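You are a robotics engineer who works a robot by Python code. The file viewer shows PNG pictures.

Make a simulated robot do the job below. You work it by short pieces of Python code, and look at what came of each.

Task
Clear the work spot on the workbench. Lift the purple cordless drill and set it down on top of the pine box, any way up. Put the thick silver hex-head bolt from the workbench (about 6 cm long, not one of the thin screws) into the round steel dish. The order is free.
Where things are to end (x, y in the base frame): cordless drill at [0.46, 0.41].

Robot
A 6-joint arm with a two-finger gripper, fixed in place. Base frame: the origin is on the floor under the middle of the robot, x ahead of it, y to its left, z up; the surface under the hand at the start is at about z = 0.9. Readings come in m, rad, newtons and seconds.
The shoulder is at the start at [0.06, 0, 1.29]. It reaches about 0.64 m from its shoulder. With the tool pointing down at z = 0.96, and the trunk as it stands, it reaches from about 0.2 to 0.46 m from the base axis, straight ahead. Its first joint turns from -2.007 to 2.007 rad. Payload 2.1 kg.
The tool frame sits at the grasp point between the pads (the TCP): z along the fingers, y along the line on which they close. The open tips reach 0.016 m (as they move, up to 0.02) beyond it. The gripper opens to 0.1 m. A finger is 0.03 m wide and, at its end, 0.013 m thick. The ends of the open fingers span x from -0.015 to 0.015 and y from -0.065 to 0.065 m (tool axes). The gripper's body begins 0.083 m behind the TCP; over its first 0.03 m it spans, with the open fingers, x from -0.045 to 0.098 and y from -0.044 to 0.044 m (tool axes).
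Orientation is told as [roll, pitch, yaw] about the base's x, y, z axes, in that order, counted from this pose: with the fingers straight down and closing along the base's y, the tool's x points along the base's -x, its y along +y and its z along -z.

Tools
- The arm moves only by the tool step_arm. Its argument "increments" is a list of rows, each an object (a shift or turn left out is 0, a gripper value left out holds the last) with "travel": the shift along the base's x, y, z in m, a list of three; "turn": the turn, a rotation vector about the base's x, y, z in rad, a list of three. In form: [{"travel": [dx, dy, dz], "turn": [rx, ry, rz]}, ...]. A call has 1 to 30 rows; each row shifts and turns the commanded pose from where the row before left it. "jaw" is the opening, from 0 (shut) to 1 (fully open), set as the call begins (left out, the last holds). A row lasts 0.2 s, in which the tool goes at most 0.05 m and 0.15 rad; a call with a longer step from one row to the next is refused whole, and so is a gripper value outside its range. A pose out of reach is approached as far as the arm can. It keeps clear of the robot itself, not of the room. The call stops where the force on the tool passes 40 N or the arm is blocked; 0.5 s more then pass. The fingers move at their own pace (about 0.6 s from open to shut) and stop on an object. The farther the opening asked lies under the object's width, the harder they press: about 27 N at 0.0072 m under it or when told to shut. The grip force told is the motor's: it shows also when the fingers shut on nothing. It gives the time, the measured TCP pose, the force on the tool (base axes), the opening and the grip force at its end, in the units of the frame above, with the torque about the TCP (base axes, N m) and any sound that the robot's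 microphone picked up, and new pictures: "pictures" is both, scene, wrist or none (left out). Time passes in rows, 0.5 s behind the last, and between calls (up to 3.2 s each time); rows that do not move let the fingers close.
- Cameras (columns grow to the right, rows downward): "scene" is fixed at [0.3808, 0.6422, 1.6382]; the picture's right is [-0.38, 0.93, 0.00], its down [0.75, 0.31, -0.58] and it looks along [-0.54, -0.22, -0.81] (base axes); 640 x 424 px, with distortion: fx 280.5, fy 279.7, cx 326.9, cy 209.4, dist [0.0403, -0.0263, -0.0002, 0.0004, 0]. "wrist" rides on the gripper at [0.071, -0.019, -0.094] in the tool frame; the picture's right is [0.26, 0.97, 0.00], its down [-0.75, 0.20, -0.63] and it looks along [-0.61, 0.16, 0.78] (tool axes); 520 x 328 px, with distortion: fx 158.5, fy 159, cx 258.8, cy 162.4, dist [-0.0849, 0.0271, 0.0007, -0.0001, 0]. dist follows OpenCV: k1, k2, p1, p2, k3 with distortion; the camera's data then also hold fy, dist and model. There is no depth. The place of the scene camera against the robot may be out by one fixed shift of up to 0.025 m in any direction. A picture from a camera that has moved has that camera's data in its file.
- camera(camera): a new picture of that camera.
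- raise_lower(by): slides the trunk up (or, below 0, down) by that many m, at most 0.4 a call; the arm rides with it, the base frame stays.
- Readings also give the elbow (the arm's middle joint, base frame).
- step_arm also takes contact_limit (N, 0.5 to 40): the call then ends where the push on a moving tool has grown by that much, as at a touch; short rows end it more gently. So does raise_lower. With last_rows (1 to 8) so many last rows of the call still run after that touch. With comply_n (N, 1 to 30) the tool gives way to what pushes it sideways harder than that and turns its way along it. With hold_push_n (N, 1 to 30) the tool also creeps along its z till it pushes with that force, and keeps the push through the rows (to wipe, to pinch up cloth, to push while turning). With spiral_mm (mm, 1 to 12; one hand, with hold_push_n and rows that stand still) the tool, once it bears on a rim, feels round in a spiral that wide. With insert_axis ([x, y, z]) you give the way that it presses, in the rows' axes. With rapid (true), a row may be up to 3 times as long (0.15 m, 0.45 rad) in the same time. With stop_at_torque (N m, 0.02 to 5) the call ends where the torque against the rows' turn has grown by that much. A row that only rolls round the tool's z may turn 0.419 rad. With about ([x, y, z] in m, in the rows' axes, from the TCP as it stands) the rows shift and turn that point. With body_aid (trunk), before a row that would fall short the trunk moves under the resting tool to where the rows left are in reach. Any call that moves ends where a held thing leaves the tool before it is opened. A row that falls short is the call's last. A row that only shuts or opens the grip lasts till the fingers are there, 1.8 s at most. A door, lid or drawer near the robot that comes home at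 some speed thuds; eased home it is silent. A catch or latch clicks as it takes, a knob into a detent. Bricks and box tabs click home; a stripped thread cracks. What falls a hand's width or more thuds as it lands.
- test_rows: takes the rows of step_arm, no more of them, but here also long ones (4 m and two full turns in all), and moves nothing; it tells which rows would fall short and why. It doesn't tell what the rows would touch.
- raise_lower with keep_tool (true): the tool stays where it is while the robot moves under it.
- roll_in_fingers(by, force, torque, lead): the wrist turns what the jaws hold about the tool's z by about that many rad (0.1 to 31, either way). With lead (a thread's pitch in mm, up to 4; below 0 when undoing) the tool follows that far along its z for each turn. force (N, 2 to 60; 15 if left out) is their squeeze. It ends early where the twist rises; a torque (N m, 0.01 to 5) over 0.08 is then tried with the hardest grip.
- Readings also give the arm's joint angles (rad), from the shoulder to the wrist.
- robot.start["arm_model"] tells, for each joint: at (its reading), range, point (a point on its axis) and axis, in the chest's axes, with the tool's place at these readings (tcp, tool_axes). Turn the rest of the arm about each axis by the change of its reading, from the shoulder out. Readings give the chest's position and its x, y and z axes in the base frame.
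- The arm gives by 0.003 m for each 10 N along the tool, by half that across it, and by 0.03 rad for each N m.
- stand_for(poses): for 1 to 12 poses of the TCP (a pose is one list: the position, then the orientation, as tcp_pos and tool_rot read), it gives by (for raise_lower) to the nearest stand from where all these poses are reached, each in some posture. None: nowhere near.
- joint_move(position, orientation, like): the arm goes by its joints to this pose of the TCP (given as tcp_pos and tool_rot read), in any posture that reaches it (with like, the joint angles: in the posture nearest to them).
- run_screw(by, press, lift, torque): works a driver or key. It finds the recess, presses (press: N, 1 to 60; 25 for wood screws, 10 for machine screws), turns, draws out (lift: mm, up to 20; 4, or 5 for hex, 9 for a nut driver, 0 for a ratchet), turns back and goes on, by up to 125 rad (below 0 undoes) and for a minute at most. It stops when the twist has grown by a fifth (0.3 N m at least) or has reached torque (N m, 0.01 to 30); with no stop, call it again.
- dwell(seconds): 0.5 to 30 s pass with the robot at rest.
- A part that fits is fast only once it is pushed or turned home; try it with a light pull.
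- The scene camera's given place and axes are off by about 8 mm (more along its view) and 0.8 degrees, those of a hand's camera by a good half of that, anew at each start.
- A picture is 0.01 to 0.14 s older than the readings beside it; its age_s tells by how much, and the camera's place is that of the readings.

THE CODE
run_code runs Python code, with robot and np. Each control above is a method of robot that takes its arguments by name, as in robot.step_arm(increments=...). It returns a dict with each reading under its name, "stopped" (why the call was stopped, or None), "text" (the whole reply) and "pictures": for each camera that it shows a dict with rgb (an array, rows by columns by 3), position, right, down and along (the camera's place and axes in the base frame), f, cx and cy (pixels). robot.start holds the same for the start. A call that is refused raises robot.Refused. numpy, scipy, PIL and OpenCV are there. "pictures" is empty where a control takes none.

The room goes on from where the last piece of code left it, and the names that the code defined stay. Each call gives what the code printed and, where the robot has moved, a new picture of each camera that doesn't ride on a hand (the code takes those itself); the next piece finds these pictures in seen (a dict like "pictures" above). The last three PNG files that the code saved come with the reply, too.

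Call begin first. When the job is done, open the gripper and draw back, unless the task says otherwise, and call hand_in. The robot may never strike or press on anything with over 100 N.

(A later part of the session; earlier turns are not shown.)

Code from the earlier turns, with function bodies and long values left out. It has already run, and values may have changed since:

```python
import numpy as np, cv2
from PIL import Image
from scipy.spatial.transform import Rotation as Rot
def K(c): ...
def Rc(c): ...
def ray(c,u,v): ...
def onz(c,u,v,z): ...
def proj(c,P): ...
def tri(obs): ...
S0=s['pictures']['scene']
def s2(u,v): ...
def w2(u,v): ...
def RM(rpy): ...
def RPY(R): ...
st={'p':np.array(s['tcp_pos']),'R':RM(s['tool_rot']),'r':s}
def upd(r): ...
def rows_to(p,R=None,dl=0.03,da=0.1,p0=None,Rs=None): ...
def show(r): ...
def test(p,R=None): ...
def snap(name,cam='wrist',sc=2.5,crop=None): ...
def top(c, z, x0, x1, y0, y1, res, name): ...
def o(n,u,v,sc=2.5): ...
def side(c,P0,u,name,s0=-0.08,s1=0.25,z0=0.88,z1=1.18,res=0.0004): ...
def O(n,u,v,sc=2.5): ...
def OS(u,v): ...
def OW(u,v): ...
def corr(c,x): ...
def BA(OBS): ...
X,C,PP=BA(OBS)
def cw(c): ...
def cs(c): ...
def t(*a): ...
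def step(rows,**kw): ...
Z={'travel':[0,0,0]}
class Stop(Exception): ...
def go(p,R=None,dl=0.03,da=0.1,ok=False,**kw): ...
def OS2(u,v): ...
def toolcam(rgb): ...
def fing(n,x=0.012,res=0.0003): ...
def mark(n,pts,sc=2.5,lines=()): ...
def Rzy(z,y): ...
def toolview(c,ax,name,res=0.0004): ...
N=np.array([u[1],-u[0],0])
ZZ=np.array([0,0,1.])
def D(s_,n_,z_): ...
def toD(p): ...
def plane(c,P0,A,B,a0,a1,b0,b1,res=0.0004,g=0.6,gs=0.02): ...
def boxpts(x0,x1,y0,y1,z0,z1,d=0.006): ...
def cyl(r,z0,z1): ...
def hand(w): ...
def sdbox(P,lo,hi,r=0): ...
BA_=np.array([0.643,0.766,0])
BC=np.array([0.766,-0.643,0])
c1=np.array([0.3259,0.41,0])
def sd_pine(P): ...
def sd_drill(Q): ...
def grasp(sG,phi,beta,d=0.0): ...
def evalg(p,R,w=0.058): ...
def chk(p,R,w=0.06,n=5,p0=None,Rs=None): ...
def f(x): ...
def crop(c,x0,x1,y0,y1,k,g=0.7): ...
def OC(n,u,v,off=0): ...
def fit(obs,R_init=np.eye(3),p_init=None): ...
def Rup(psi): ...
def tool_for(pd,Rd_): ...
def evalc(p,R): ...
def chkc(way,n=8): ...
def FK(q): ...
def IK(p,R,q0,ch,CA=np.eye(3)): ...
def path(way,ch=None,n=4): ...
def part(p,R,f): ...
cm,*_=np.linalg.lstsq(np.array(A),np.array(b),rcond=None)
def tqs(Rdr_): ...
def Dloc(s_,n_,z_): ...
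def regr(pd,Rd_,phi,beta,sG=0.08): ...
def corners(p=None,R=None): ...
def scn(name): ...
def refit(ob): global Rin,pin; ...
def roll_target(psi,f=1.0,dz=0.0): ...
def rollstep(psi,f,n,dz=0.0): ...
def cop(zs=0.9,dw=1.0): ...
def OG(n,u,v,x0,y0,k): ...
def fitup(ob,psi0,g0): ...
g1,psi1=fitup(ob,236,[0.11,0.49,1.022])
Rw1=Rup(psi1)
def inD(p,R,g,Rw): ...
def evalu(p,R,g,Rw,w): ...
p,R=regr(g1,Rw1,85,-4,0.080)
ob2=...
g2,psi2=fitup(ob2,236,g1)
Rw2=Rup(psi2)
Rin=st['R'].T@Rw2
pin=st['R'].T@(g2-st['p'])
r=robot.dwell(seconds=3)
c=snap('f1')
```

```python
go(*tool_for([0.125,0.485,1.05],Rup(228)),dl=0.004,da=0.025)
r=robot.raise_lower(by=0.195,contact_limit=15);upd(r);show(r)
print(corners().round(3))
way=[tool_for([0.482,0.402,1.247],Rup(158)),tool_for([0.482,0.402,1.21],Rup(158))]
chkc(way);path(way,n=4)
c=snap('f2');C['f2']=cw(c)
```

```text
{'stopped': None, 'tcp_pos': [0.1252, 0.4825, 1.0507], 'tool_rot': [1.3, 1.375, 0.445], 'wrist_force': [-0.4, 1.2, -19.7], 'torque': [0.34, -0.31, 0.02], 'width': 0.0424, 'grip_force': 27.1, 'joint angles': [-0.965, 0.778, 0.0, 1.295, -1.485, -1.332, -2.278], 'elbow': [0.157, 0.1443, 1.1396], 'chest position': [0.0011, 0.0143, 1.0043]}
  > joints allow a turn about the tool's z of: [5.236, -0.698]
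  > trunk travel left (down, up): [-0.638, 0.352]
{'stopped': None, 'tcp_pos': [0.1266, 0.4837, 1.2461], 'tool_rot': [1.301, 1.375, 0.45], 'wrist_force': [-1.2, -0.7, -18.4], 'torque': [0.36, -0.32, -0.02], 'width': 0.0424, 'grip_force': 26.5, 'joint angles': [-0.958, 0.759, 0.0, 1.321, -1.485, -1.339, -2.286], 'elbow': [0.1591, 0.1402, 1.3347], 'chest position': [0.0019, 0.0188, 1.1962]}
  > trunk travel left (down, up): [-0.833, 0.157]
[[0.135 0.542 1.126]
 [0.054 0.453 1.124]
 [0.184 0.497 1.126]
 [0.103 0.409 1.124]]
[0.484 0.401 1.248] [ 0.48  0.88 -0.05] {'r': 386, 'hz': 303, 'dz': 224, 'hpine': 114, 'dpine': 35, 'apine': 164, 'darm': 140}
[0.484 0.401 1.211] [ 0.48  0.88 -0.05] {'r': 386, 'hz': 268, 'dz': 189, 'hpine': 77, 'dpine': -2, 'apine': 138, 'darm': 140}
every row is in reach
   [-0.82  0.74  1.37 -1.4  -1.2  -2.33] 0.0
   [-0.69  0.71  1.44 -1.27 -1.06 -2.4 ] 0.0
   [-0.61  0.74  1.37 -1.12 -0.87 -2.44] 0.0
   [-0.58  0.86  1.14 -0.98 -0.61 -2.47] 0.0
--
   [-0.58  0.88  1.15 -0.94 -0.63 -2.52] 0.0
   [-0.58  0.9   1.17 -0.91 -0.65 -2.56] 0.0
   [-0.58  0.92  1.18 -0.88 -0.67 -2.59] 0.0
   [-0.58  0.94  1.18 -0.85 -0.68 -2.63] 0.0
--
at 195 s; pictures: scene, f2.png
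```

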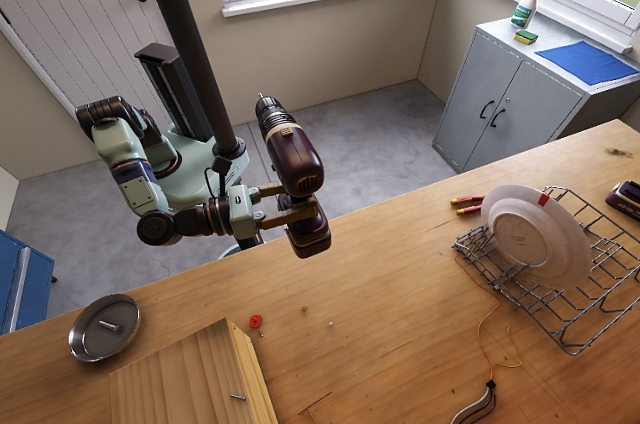

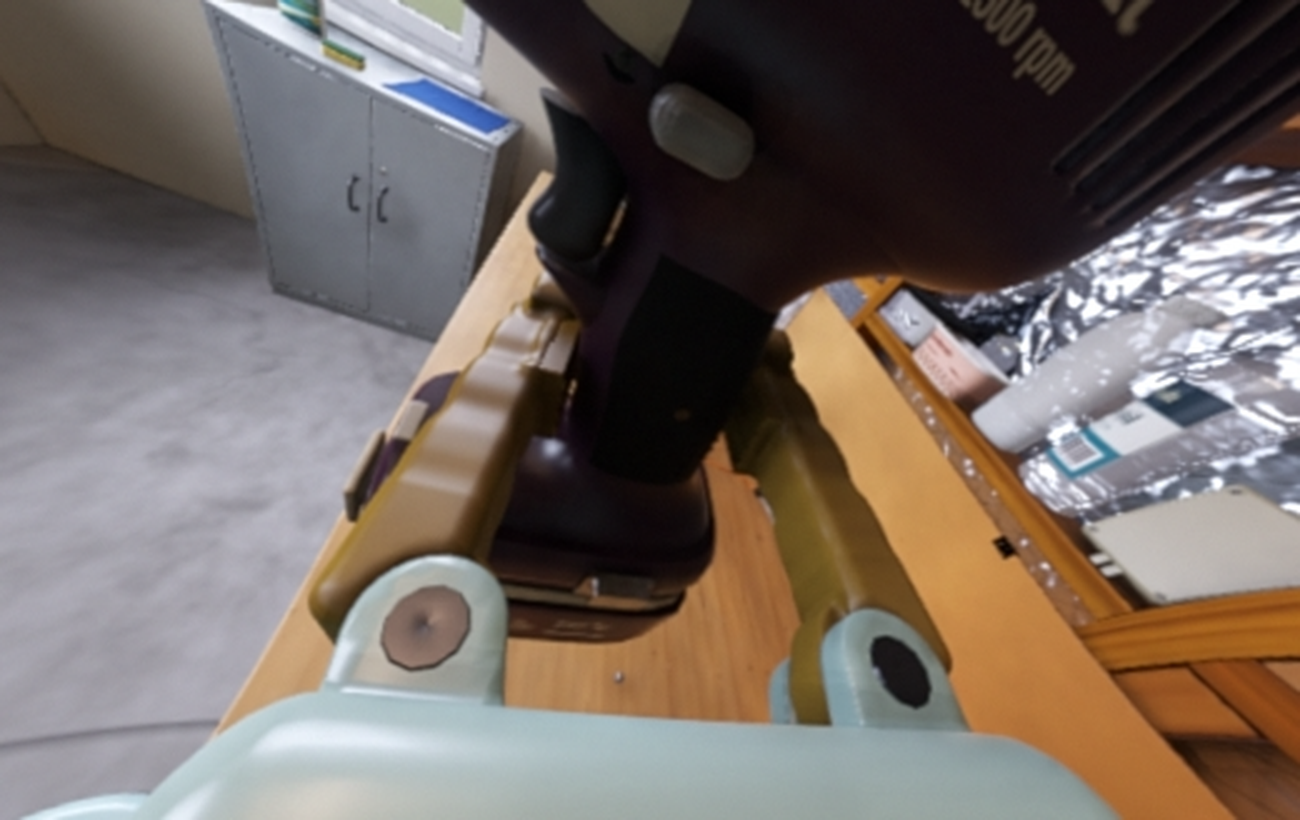

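```python
go(*part(*way[0],0.45),dl=0.008,da=0.04)
print(st['r']['chest axes'],corners()[:,2].round(3))
go(*part(*way[0],0.55),dl=0.006,da=0.03)
print(st['r']['chest axes'],corners()[:,2].round(3))
c=snap('f3');C['f3']=cw(c)
```

```text
{'stopped': None, 'tcp_pos': [0.287, 0.4438, 1.2463], 'tool_rot': [1.294, 1.375, -0.105], 'wrist_force': [0.3, 0.1, -18.7], 'torque': [0.12, -0.47, -0.02], 'width': 0.0424, 'grip_force': 26.5, 'joint angles': [-0.7, 0.67, 0.0, 1.499, -1.292, -1.107, -2.416], 'elbow': [0.1855, 0.101, 1.3488], 'chest position': [0.0021, 0.0054, 1.1967]}
  > joints allow a turn about the tool's z of: [5.411, -0.524]
  > trunk travel left (down, up): [-0.833, 0.157]
[[1.0, 0.0, -0.0016], [0.0, 1.0, -0.005], [0.0016, 0.005, 1.0]] [1.126 1.124 1.126 1.125]
{'stopped': None, 'tcp_pos': [0.3941, 0.4215, 1.2457], 'tool_rot': [1.32, 1.377, -0.451], 'wrist_force': [-1.0, -0.3, -18.0], 'torque': [-0.06, -0.52, -0.01], 'width': 0.0424, 'grip_force': 27.7, 'joint angles': [-0.613, 0.714, 0.0, 1.421, -1.098, -0.878, -2.482], 'elbow': [0.1981, 0.0967, 1.345], 'chest position': [0.0022, 0.0033, 1.1957]}
  > joints allow a turn about the tool's z of: [5.411, -0.524]
  > trunk travel left (down, up): [-0.833, 0.157]
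[[1.0, 0.0, -0.0024], [0.0, 1.0, -0.0032], [0.0024, 0.0032, 1.0]] [1.126 1.124 1.126 1.124]
at 205 s; pictures: scene, f3.png
```

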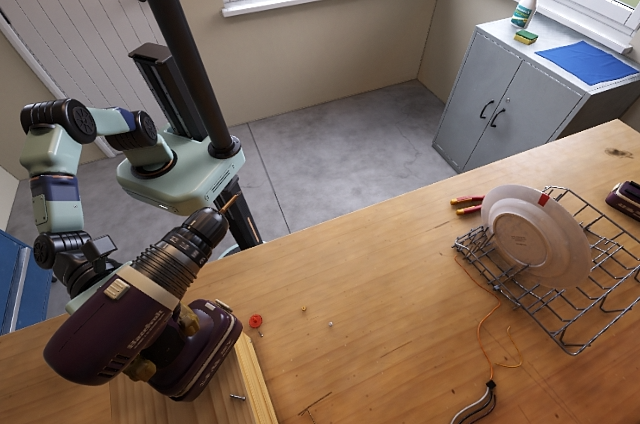

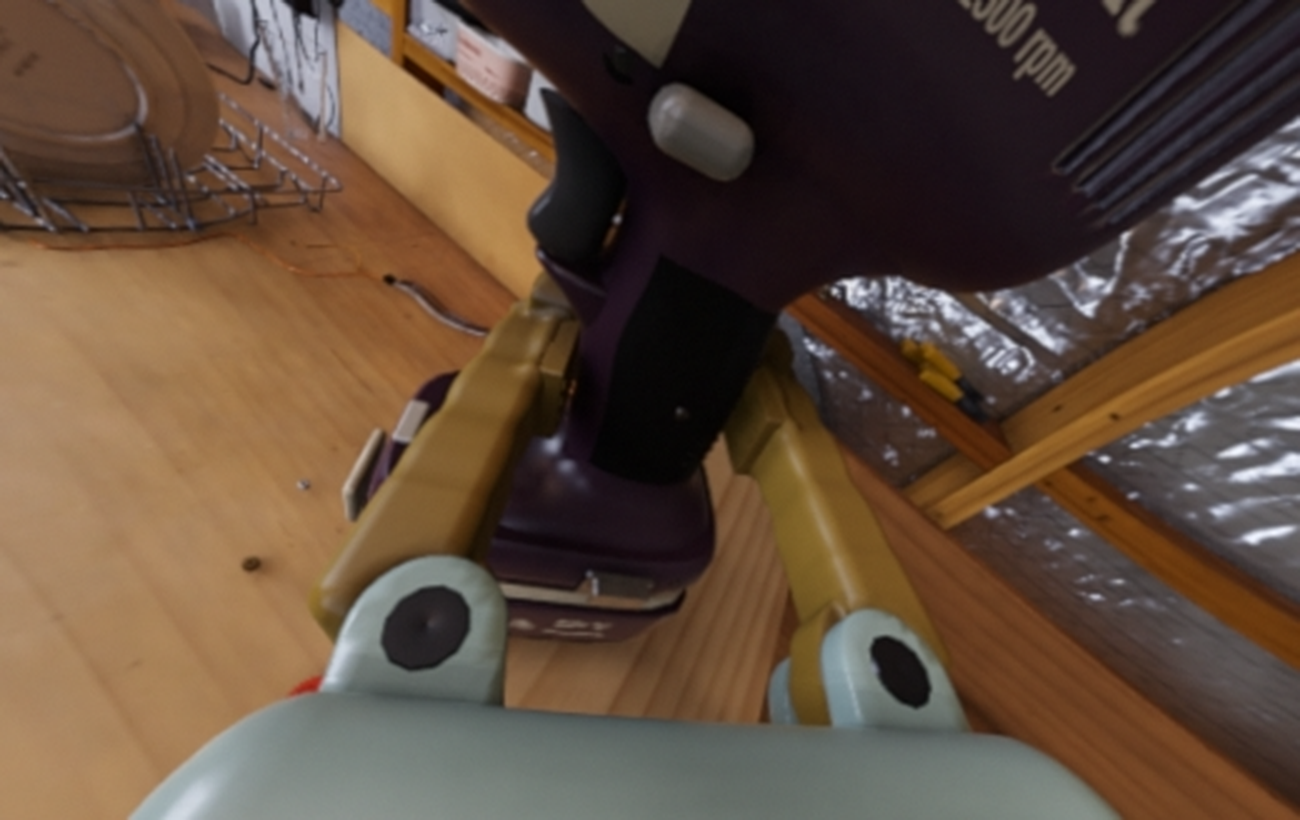

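```python
go(*way[0],dl=0.005,da=0.025)
go(*tool_for([0.482,0.402,1.228],Rup(158)),dl=0.004,da=0.01)
print(st['r']['chest axes']);cr=corners();print(cr.round(3))
print('along',((cr-c1)@BA_).round(3),'across',((cr-c1)@BC).round(3))
print('com',(st['p']+st['R']@(pin+Rin@cm)).round(3))
c=snap('f4');C['f4']=cw(c)
```

```text
{'stopped': None, 'tcp_pos': [0.4879, 0.4011, 1.2499], 'tool_rot': [1.305, 1.379, -0.753], 'wrist_force': [-0.6, 0.3, -17.9], 'torque': [-0.17, -0.43, -0.01], 'width': 0.0424, 'grip_force': 26.3, 'joint angles': [-0.567, 0.843, 0.0, 1.162, -0.983, -0.625, -2.473], 'elbow': [0.2146, 0.0986, 1.3202], 'chest position': [0.0032, 0.0033, 1.1958]}
  > joints allow a turn about the tool's z of: [5.411, -0.524]
  > trunk travel left (down, up): [-0.833, 0.157]
{'stopped': None, 'tcp_pos': [0.4836, 0.3997, 1.2255], 'tool_rot': [1.311, 1.378, -0.75], 'wrist_force': [-0.7, 0.6, -19.3], 'torque': [-0.19, -0.39, -0.03], 'width': 0.0424, 'grip_force': 26.6, 'joint angles': [-0.572, 0.866, 0.0, 1.236, -0.876, -0.681, -2.604], 'elbow': [0.2195, 0.0997, 1.3177], 'chest position': [0.0032, 0.0037, 1.1958]}
  > joints allow a turn about the tool's z of: [5.585, -0.349]
  > trunk travel left (down, up): [-0.833, 0.157]
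[[1.0, 0.0, -0.0032], [0.0, 1.0, -0.0035], [0.0032, 0.0035, 1.0]]
[[0.541 0.413 1.105]
 [0.429 0.457 1.104]
 [0.516 0.351 1.105]
 [0.405 0.396 1.104]]
along [0.14  0.103 0.077 0.04 ] across [0.163 0.049 0.183 0.069]
com [0.46  0.41  1.223]
at 211 s; pictures: scene, f4.png
```

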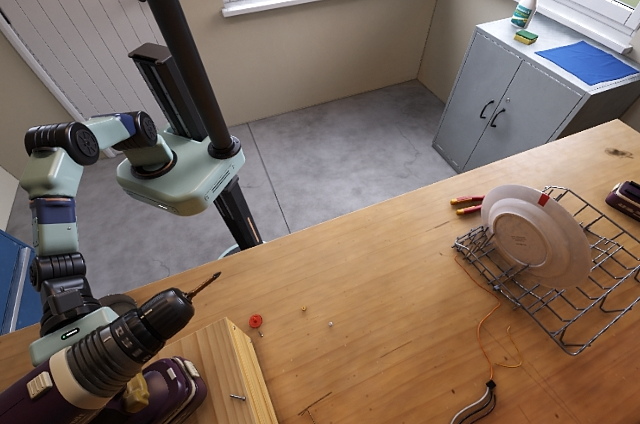

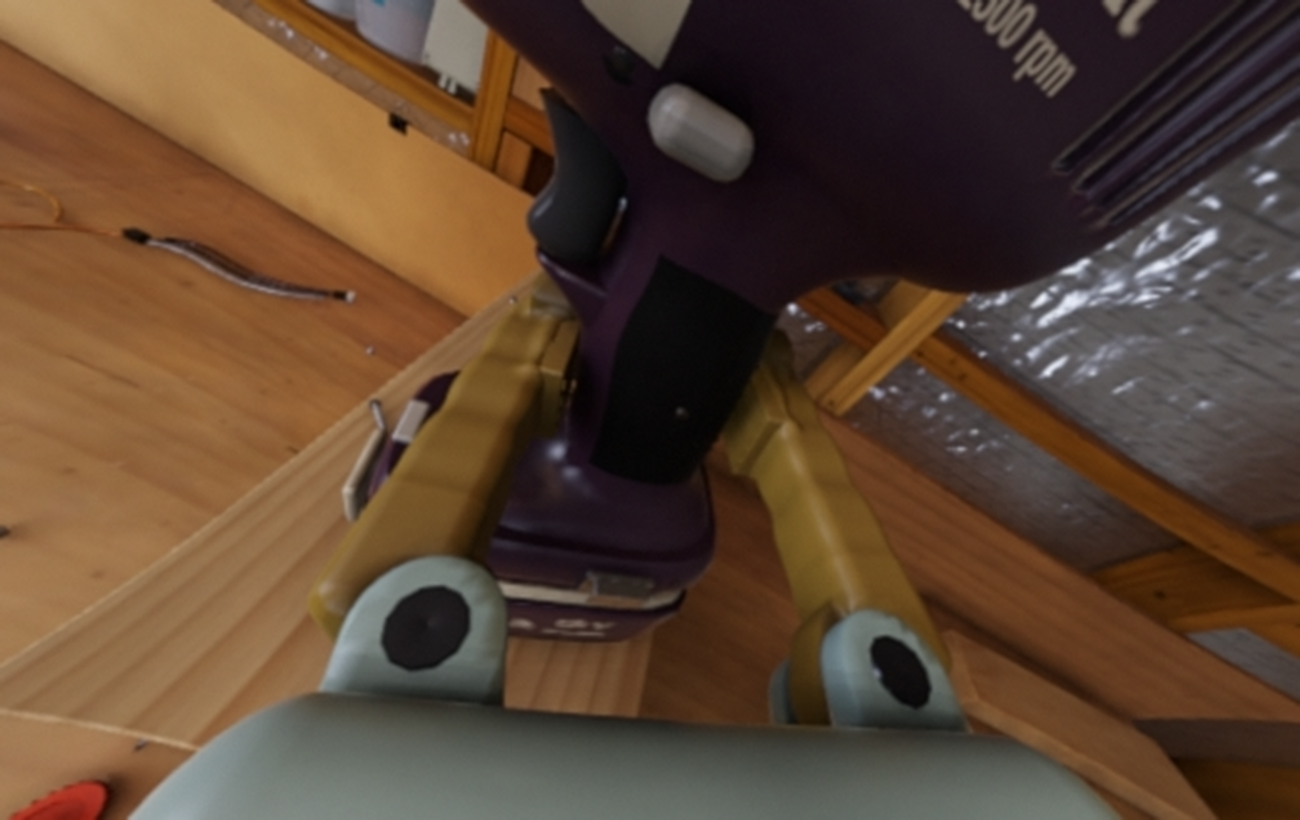

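```python
for px in[(640,715),(654,634),(0,664),(390,385),(190,746),(377,406)]:
    P=onz(C['f4'],*O('f4',*px)[1:],1.091);print(px,P.round(3),'along %.3f across %.3f'%((P-c1)@BA_,(P-c1)@BC))
step([{'travel':(-0.002*BC).tolist()}]*4+[Z]*2)
r=go(st['p']+[0,0,-0.024],st['R'],dl=0.0015,contact_limit=6,ok=True)
print(corners().round(3))
```

```text
(640, 715) [0.509 0.32  1.091] along 0.049 across 0.199
(654, 634) [0.532 0.348 1.091] along 0.085 across 0.198
(0, 664) [0.329 0.413 1.091] along 0.004 across 0.001
(390, 385) [0.426 0.524 1.091] along 0.152 across 0.003
(190, 746) [0.367 0.372 1.091] along -0.003 across 0.056
(377, 406) [0.418 0.508 1.091] along 0.135 across 0.008
{'stopped': None, 'tcp_pos': [0.4775, 0.406, 1.2269], 'tool_rot': [1.305, 1.377, -0.754], 'wrist_force': [0.0, 0.3, -18.2], 'torque': [-0.19, -0.41, 0.04], 'width': 0.0424, 'grip_force': 26.7, 'joint angles': [-0.593, 0.855, 0.0, 1.248, -0.848, -0.667, -2.625], 'elbow': [0.2117, 0.1012, 1.3148], 'chest position': [0.003, 0.0034, 1.1958]}
  > mean force: [0.35, 0.14, -18.54]
  > joints allow a turn about the tool's z of: [5.585, -0.349]
  > trunk travel left (down, up): [-0.833, 0.157]
{'stopped': "stopped in row 14: the force on the tool changed by as much as was asked; the commanded pose now lies on the row's line, as far along as the tool got", 'tcp_pos': [0.4761, 0.4044, 1.2138], 'tool_rot': [1.298, 1.38, -0.764], 'wrist_force': [-0.1, 0.4, -15.0], 'torque': [-0.18, -0.4, 0.0], 'width': 0.0424, 'grip_force': 27.0, 'joint angles': [-0.593, 0.883, 0.0, 1.269, -0.806, -0.7, -2.679], 'elbow': [0.2147, 0.1065, 1.3118], 'chest position': [0.0029, 0.0024, 1.195]}
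  > joints allow a turn about the tool's z of: [5.585, -0.175]
  > trunk travel left (down, up): [-0.831, 0.159]
  > stopped in row 14: the force on the tool changed by as much as was asked; the commanded pose now lies on the row's line, as far along as the tool got
[[0.533 0.417 1.094]
 [0.421 0.462 1.092]
 [0.508 0.356 1.094]
 [0.397 0.401 1.092]]
at 216 s; pictures: scene
```

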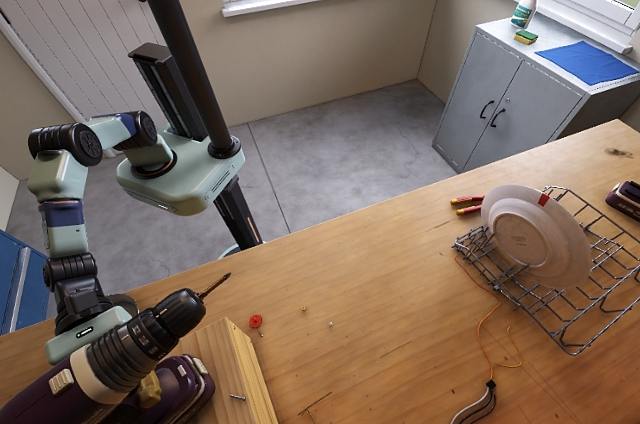

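```python
for i in range(10):
    r=robot.step_arm(increments=[{'travel':[0,0,-0.001]}]+[Z]*2);upd(r)
    if r['stopped']: print(r['text']);break
    Fc,q=cop(1.091,0.6)
    if Fc[2]>15.5: break
print(st['p'],corners().round(4))
c=snap('f5');C['f5']=cw(c)
```

```text
F [  0.06   0.08 -15.4 ] tq [-0.2  -0.41  0.02] support [0.1 0.1 3.2] CoP n 0.010  fwd 0.961 (battery 0.906..1.026) up [0.001 0.004 1.   ] w 0.0424 27.1 chest [0.0031, 0.0026, 1.195]
F [  1.69   0.38 -12.55] tq [-0.21 -0.39 -0.02] support [1.7 0.4 6. ] CoP n 0.026  fwd 0.989 (battery 0.906..1.026) up [0.    0.002 1.   ] w 0.0424 26.7 chest [0.0031, 0.0022, 1.195]
F [ 2.43  0.8  -8.91] tq [-0.32 -0.32 -0.02] support [2.4 0.8 9.6] CoP n 0.039  fwd 0.985 (battery 0.906..1.026) up [0.    0.002 1.   ] w 0.0424 26.8 chest [0.0017, 0.0019, 1.1972]
F [ 3.13  0.46 -6.57] tq [-0.29 -0.34  0.02] support [ 3.1  0.5 12. ] CoP n 0.028  fwd 0.986 (battery 0.906..1.026) up [ 0.001 -0.002  1.   ] w 0.0424 26.7 chest [0.0015, 0.0016, 1.1972]
F [ 3.41  1.72 -4.61] tq [-0.32 -0.34  0.04] support [ 3.4  1.7 13.9] CoP n 0.037  fwd 0.979 (battery 0.906..1.026) up [-0.002 -0.     1.   ] w 0.0424 26.2 chest [0.0015, 0.0015, 1.1972]
F [ 2.64  1.21 -3.46] tq [-0.35 -0.31  0.05] support [ 2.6  1.2 15.1] CoP n 0.031  fwd 0.974 (battery 0.906..1.026) up [ 0.001 -0.002  1.   ] w 0.0424 26.6 chest [0.0011, 0.0015, 1.1961]
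F [ 3.49  1.71 -1.78] tq [-0.33 -0.24  0.03] support [ 3.5  1.7 16.8] CoP n 0.034  fwd 0.981 (battery 0.906..1.026) up [-0.    -0.003  1.   ] w 0.0424 27.1 chest [0.0009, 0.0014, 1.1961]
[0.4744 0.4039 1.212 ] [[0.5313 0.4173 1.092 ]
 [0.4198 0.4616 1.0904]
 [0.5069 0.356  1.0918]
 [0.3954 0.4003 1.0903]]
at 225 s; pictures: scene, f5.png
```

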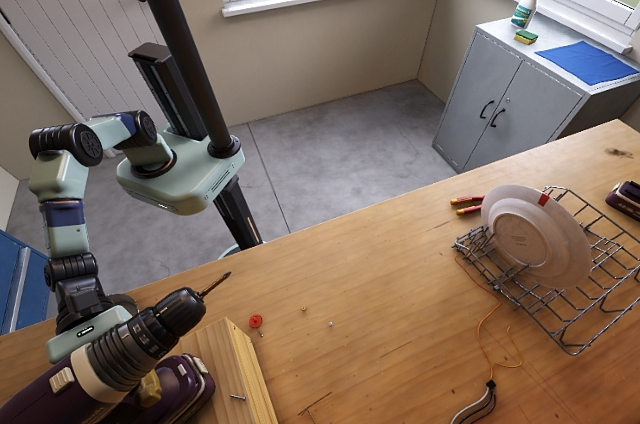

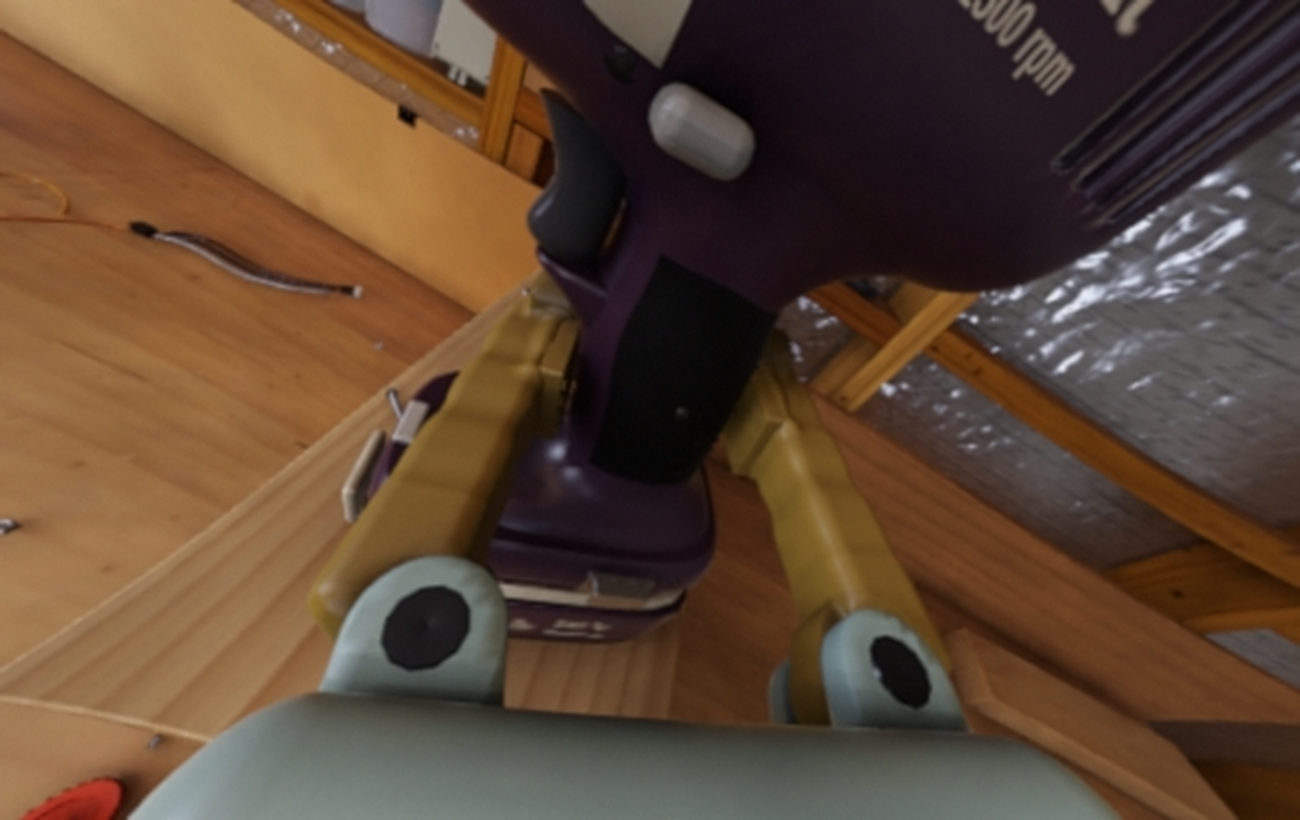

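```python
for i in range(3):
    Rw=st['R']@Rin;ax=np.cross(ZZ,-(Rw@N));ax/=np.linalg.norm(ax);cr=corners()[[2,3]].mean(0)
    r=robot.step_arm(increments=[{'turn':(ax*np.radians(0.5)).tolist()}]+[Z]*2,about=(cr-st['p']).tolist());upd(r)
    Fc,q=cop(1.091,0.6)
    if q[1]<0.018: break
if abs(q[1])<0.045 and Fc[2]>12:
    step([Z]*5,jaw=0.41)
    step([Z]*5,jaw=0.48)
    step([Z]*5,jaw=0.68)
c=snap('f6');C['f6']=cw(c)
```

```text
F [ 3.5   1.5  -1.15] tq [-0.05 -0.19 -0.05] support [ 3.5  1.5 17.4] CoP n 0.017  fwd 0.989 (battery 0.906..1.026) up [0.002 0.004 1.   ] w 0.0424 26.9 chest [0.0009, 0.0012, 1.1961]
{'stopped': None, 'tcp_pos': [0.4762, 0.4056, 1.214], 'tool_rot': [1.279, 1.373, -0.78], 'wrist_force': [1.4, 3.3, 0.9], 'torque': [-0.1, -0.07, 0.0], 'width': 0.0424, 'grip_force': 4.2, 'joint angles': [-0.595, 0.89, 0.0, 1.246, -0.826, -0.682, -2.66], 'elbow': [0.2158, 0.1039, 1.3094], 'chest position': [0.0009, 0.0008, 1.1956]}
  > mean force: [0.56, 1.55, -3.36]
  > joints allow a turn about the tool's z of: [5.585, -0.349]
  > trunk travel left (down, up): [-0.831, 0.159]
{'stopped': None, 'tcp_pos': [0.4777, 0.4075, 1.2124], 'tool_rot': [1.279, 1.375, -0.778], 'wrist_force': [0.1, -0.1, -0.7], 'torque': [-0.03, 0.01, 0.01], 'width': 0.0484, 'grip_force': 0.0, 'joint angles': [-0.595, 0.922, 0.0, 1.197, -0.841, -0.67, -2.641], 'elbow': [0.2203, 0.1101, 1.3054], 'chest position': [0.0, 0.0008, 1.1958]}
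  > mean force: [0.41, 0.27, -0.35]
  > joints allow a turn about the tool's z of: [5.585, -0.349]
  > trunk travel left (down, up): [-0.831, 0.159]
{'stopped': None, 'tcp_pos': [0.4771, 0.4076, 1.2108], 'tool_rot': [1.278, 1.373, -0.789], 'wrist_force': [-0.5, 0.0, -0.2], 'torque': [-0.01, -0.01, -0.01], 'width': 0.0684, 'grip_force': 0.1, 'joint angles': [-0.602, 0.915, 0.0, 1.215, -0.815, -0.667, -2.665], 'elbow': [0.2172, 0.1063, 1.3085], 'chest position': [-0.0002, 0.0007, 1.1958]}
  > mean force: [0.15, -0.07, 0.14]
  > joints allow a turn about the tool's z of: [5.585, -0.349]
  > trunk travel left (down, up): [-0.831, 0.159]
at 233 s; pictures: scene, f6.png
```

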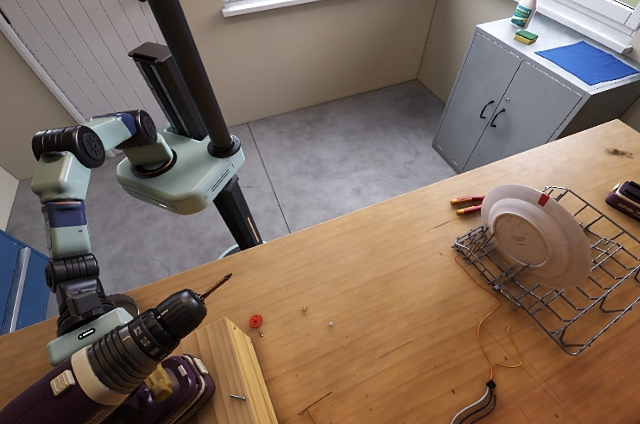

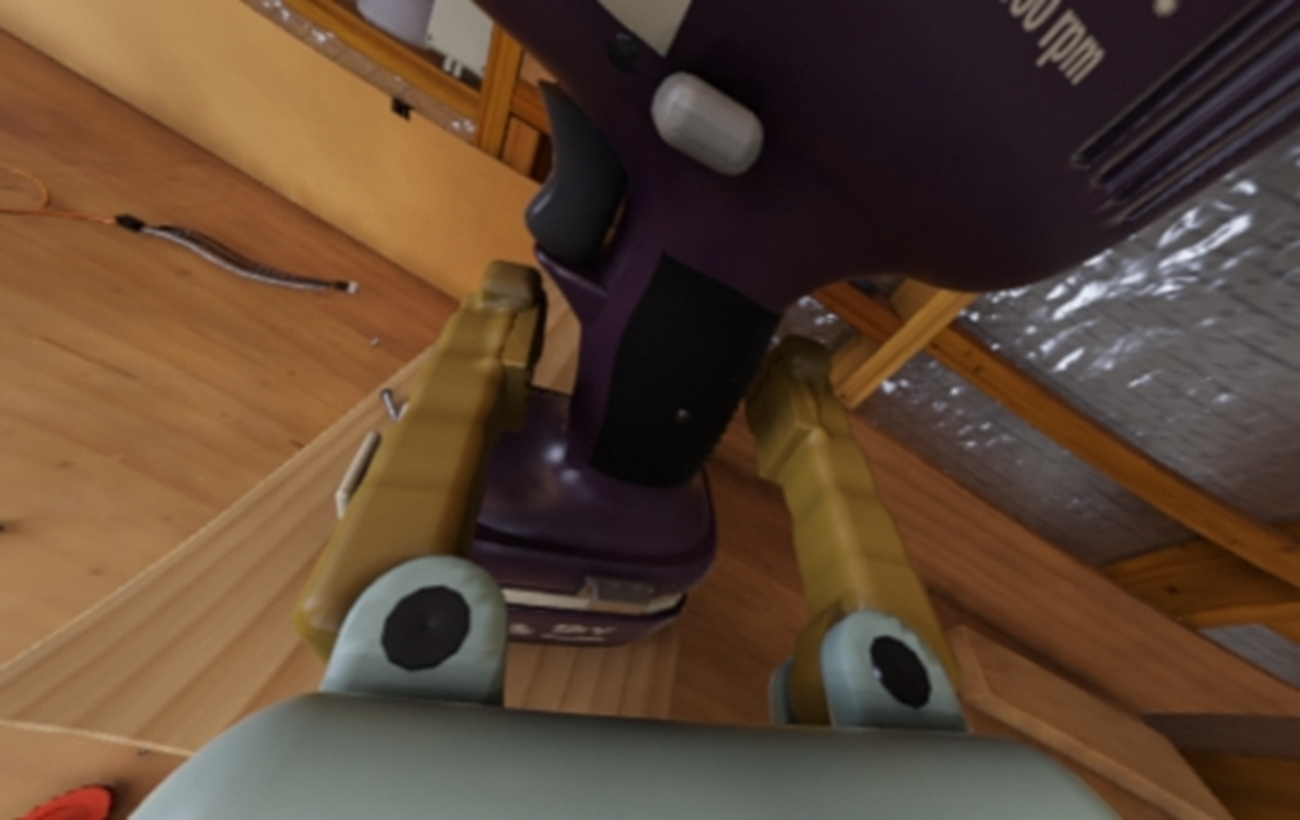

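```python
pb=st['p']-0.075*st['R'][:,2]
test(pb,st['R']);path([(pb,st['R'])],n=2)
go(pb,st['R'],dl=0.004,contact_limit=2.5)
c=snap('f7');C['f7']=cw(c)
```

```text
every row is in reach
   [-0.56  0.76  1.51 -0.76 -0.8  -2.78] 0.0
   [-0.5   0.63  1.75 -0.76 -0.91 -2.84] 0.0
--
{'stopped': None, 'tcp_pos': [0.4421, 0.3403, 1.2103], 'tool_rot': [1.281, 1.374, -0.786], 'wrist_force': [0.4, -1.7, 0.9], 'torque': [0.0, 0.01, 0.03], 'width': 0.0684, 'grip_force': 0.0, 'joint angles': [-0.49, 0.648, 0.0, 1.763, -0.752, -0.929, -2.857], 'elbow': [0.1994, 0.0729, 1.3515], 'chest position': [-0.0003, 0.0006, 1.1958]}
  > joints allow a turn about the tool's z of: [5.76, -0.175]
  > trunk travel left (down, up): [-0.831, 0.159]
at 237 s; pictures: scene, f7.png
```

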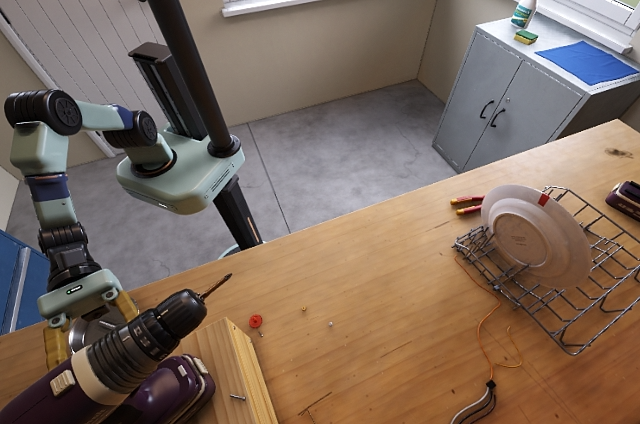

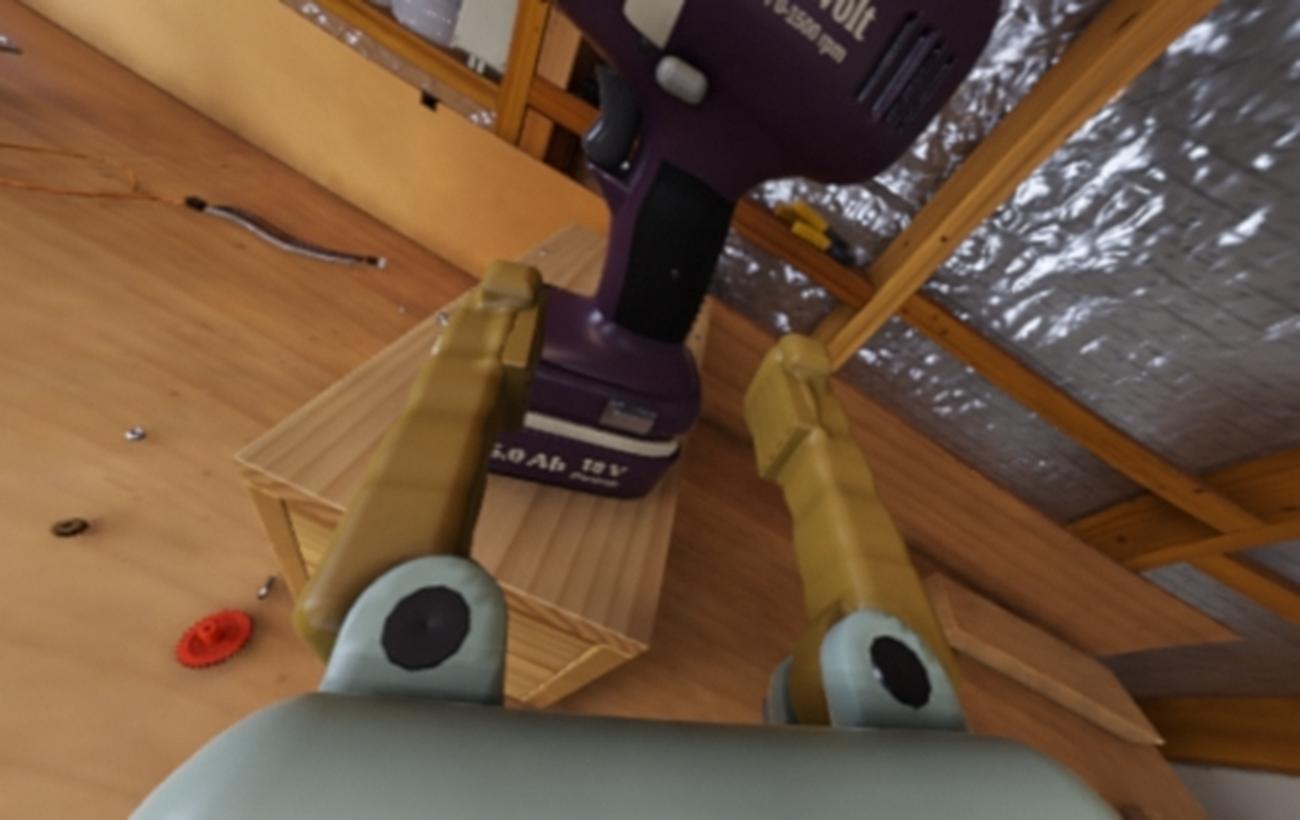

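```python
p=np.array([0.44,0.24,1.22]);test(p,st['R'])
go(p,st['R'],dl=0.012,contact_limit=4)
c=snap('f8');C['f8']=cw(c)
Q=Rot.from_rotvec([0,0,-0.55]).as_matrix();sh=np.array([0.06,0,0])
p=sh+Q@(st['p']-sh);R=Q@st['R'];test(p,R)
go(p,R,dl=0.02,da=0.05,jaw=1.0)
r=robot.dwell(seconds=5);upd(r)
c=snap('f9');C['f9']=cw(c)
c=scn('S9')
Image.fromarray(np.vstack([crop(S0,30,400,230,424,4,0.9),crop(c,30,400,230,424,4,0.9)])).save('g.png')
print('com',(np.array([0.4755,0.405,1.212])+RM([1.279,1.373,-0.78])@(pin+Rin@cm)).round(3))
ob=[('band',O('f7',664,47)),('rub1',O('f7',662,161)),('rub2',O('f7',613,320)),('bit',('S9',232,274)),('chuck',('S9',200,297))]
g3,psi3=fitup(ob,158,[0.476,0.405,1.21]);print('com',(g3+Rup(psi3)@cm).round(3))
```

```text
every row is in reach
{'stopped': None, 'tcp_pos': [0.4394, 0.2395, 1.2199], 'tool_rot': [1.281, 1.374, -0.784], 'wrist_force': [-0.2, -0.6, 1.2], 'torque': [0.02, 0.03, -0.01], 'width': 0.0684, 'grip_force': 0.0, 'joint angles': [-0.169, 0.497, 0.0, 1.993, -1.04, -1.136, -2.779], 'elbow': [0.1894, 0.0219, 1.373], 'chest position': [-0.0002, 0.0005, 1.1958]}
  > joints allow a turn about the tool's z of: [5.76, -0.175]
  > trunk travel left (down, up): [-0.831, 0.159]
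every row is in reach
{'stopped': None, 'tcp_pos': [0.5082, 0.0042, 1.218], 'tool_rot': [1.321, 1.374, -1.292], 'wrist_force': [-1.0, 0.2, -0.4], 'torque': [0.03, -0.05, 0.0], 'width': 0.1002, 'grip_force': 0.1, 'joint angles': [0.389, 0.51, 0.0, 1.986, -1.045, -1.152, -2.786], 'elbow': [0.1842, -0.0513, 1.3732], 'chest position': [-0.0001, 0.0003, 1.1958]}
  > joints allow a turn about the tool's z of: [5.76, -0.175]
  > trunk travel left (down, up): [-0.831, 0.159]
com [0.452 0.415 1.209]
G [0.4737 0.4063 1.214 ] psi 156.9 res [0.4 2.5 0.8 0.5 3.4]
com [0.453 0.416 1.212]
at 249 s; pictures: scene, f8.png, f9.png, g.png
```

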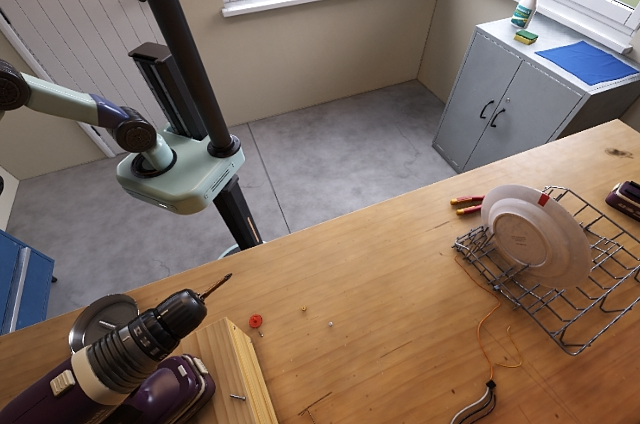

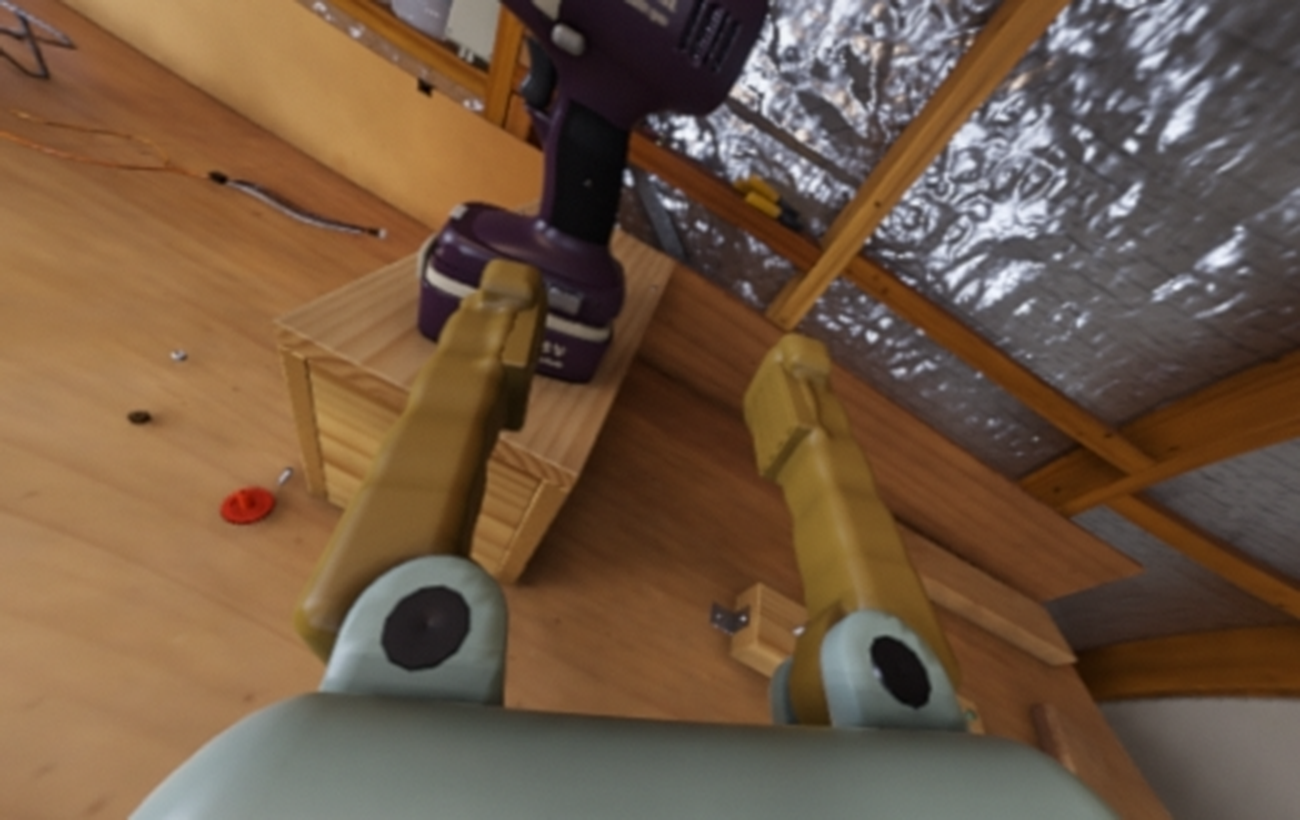

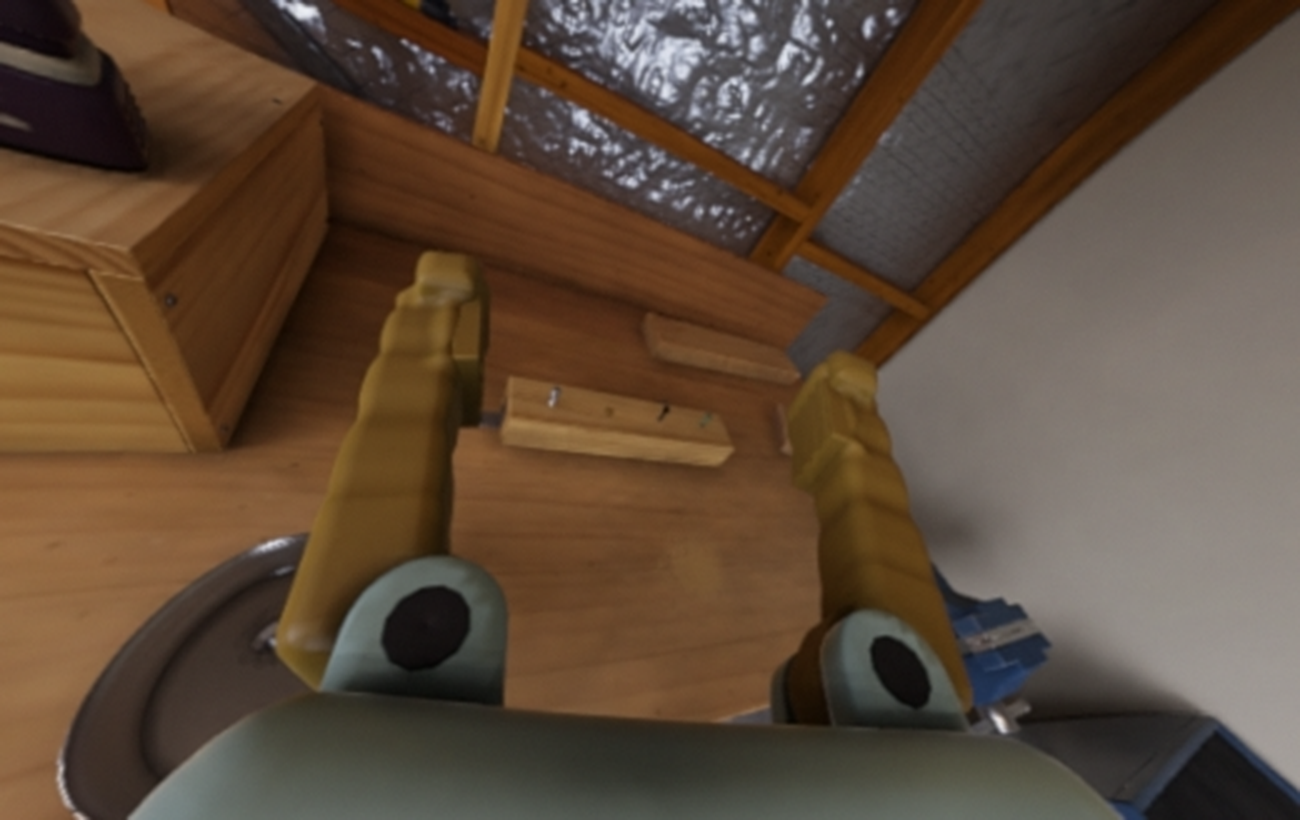

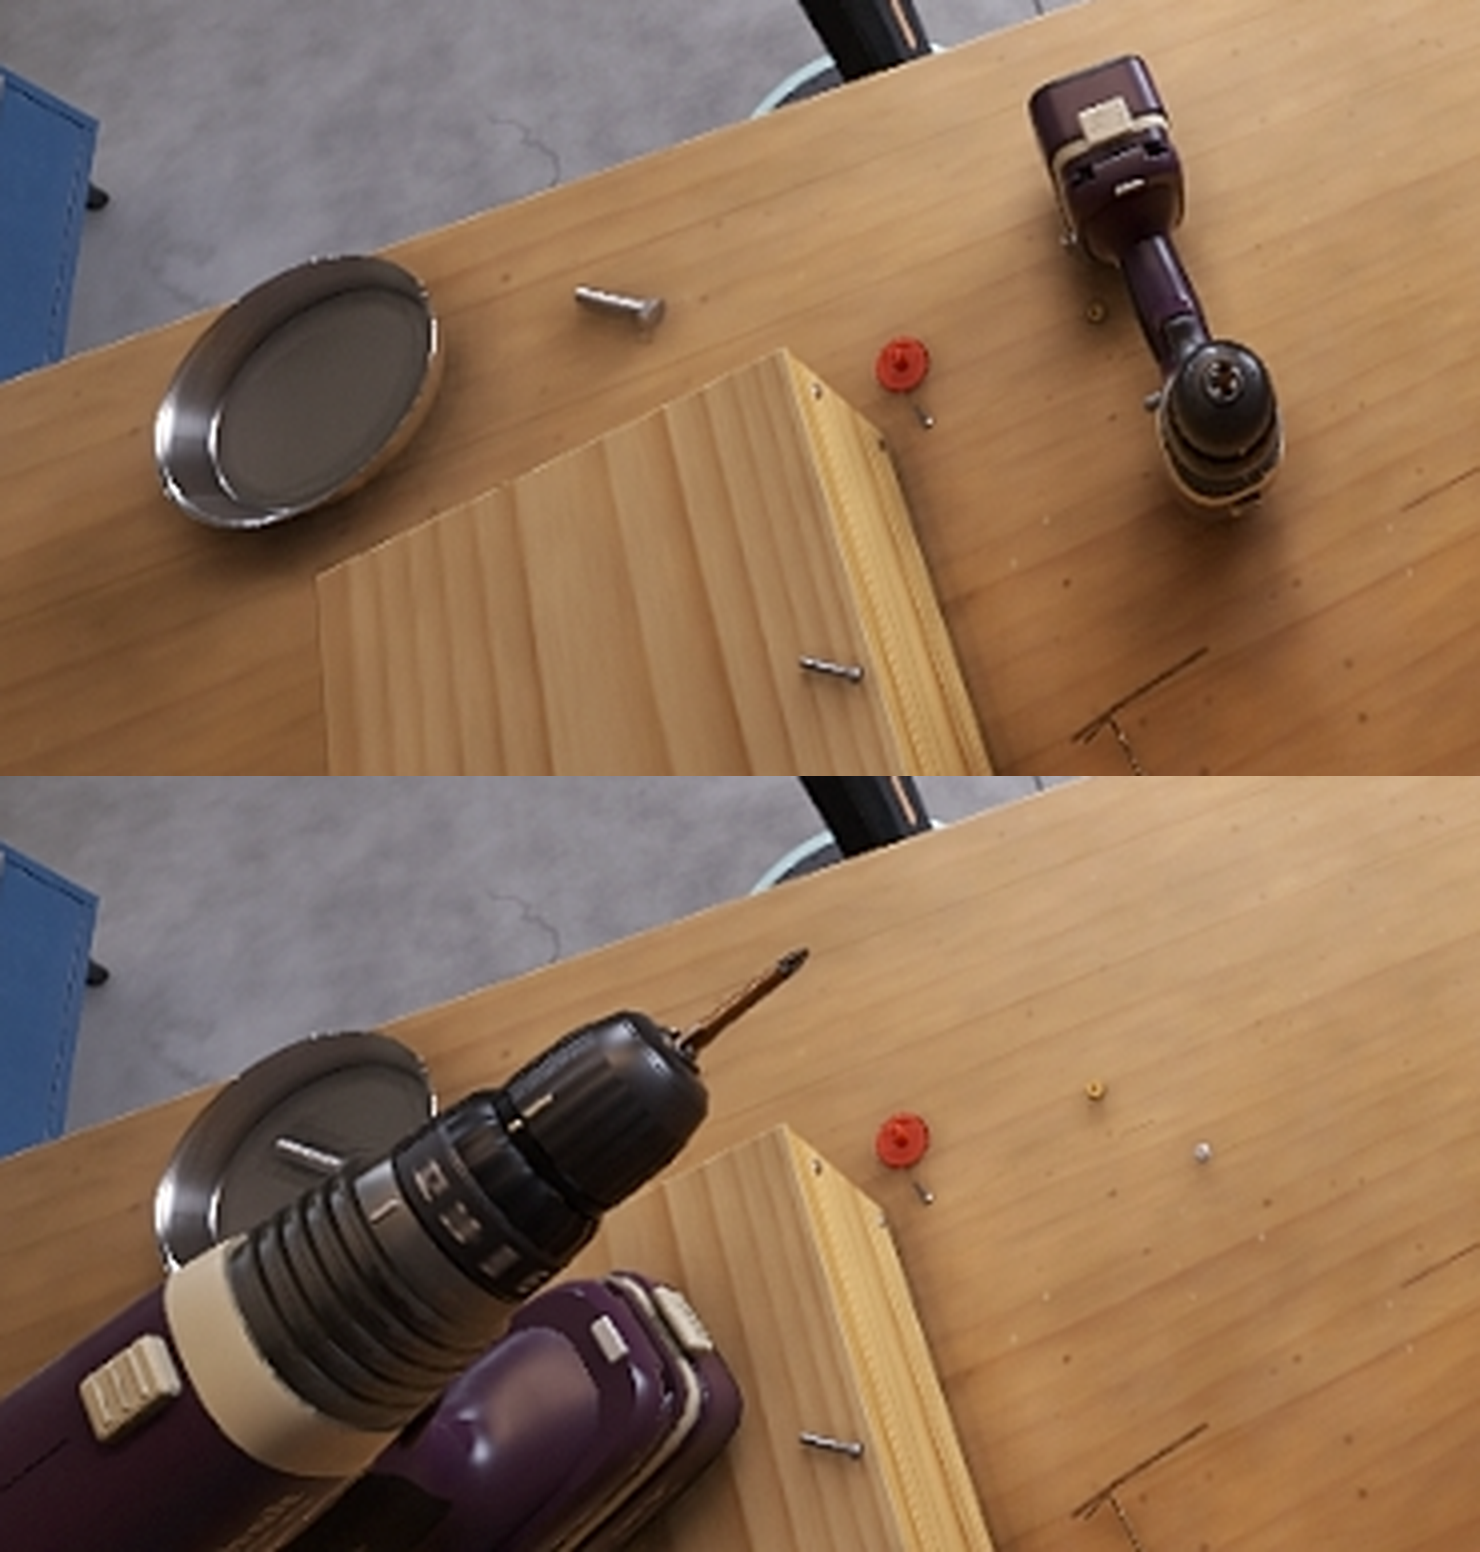

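Request:
hand_in()

```text
Handed in.
```

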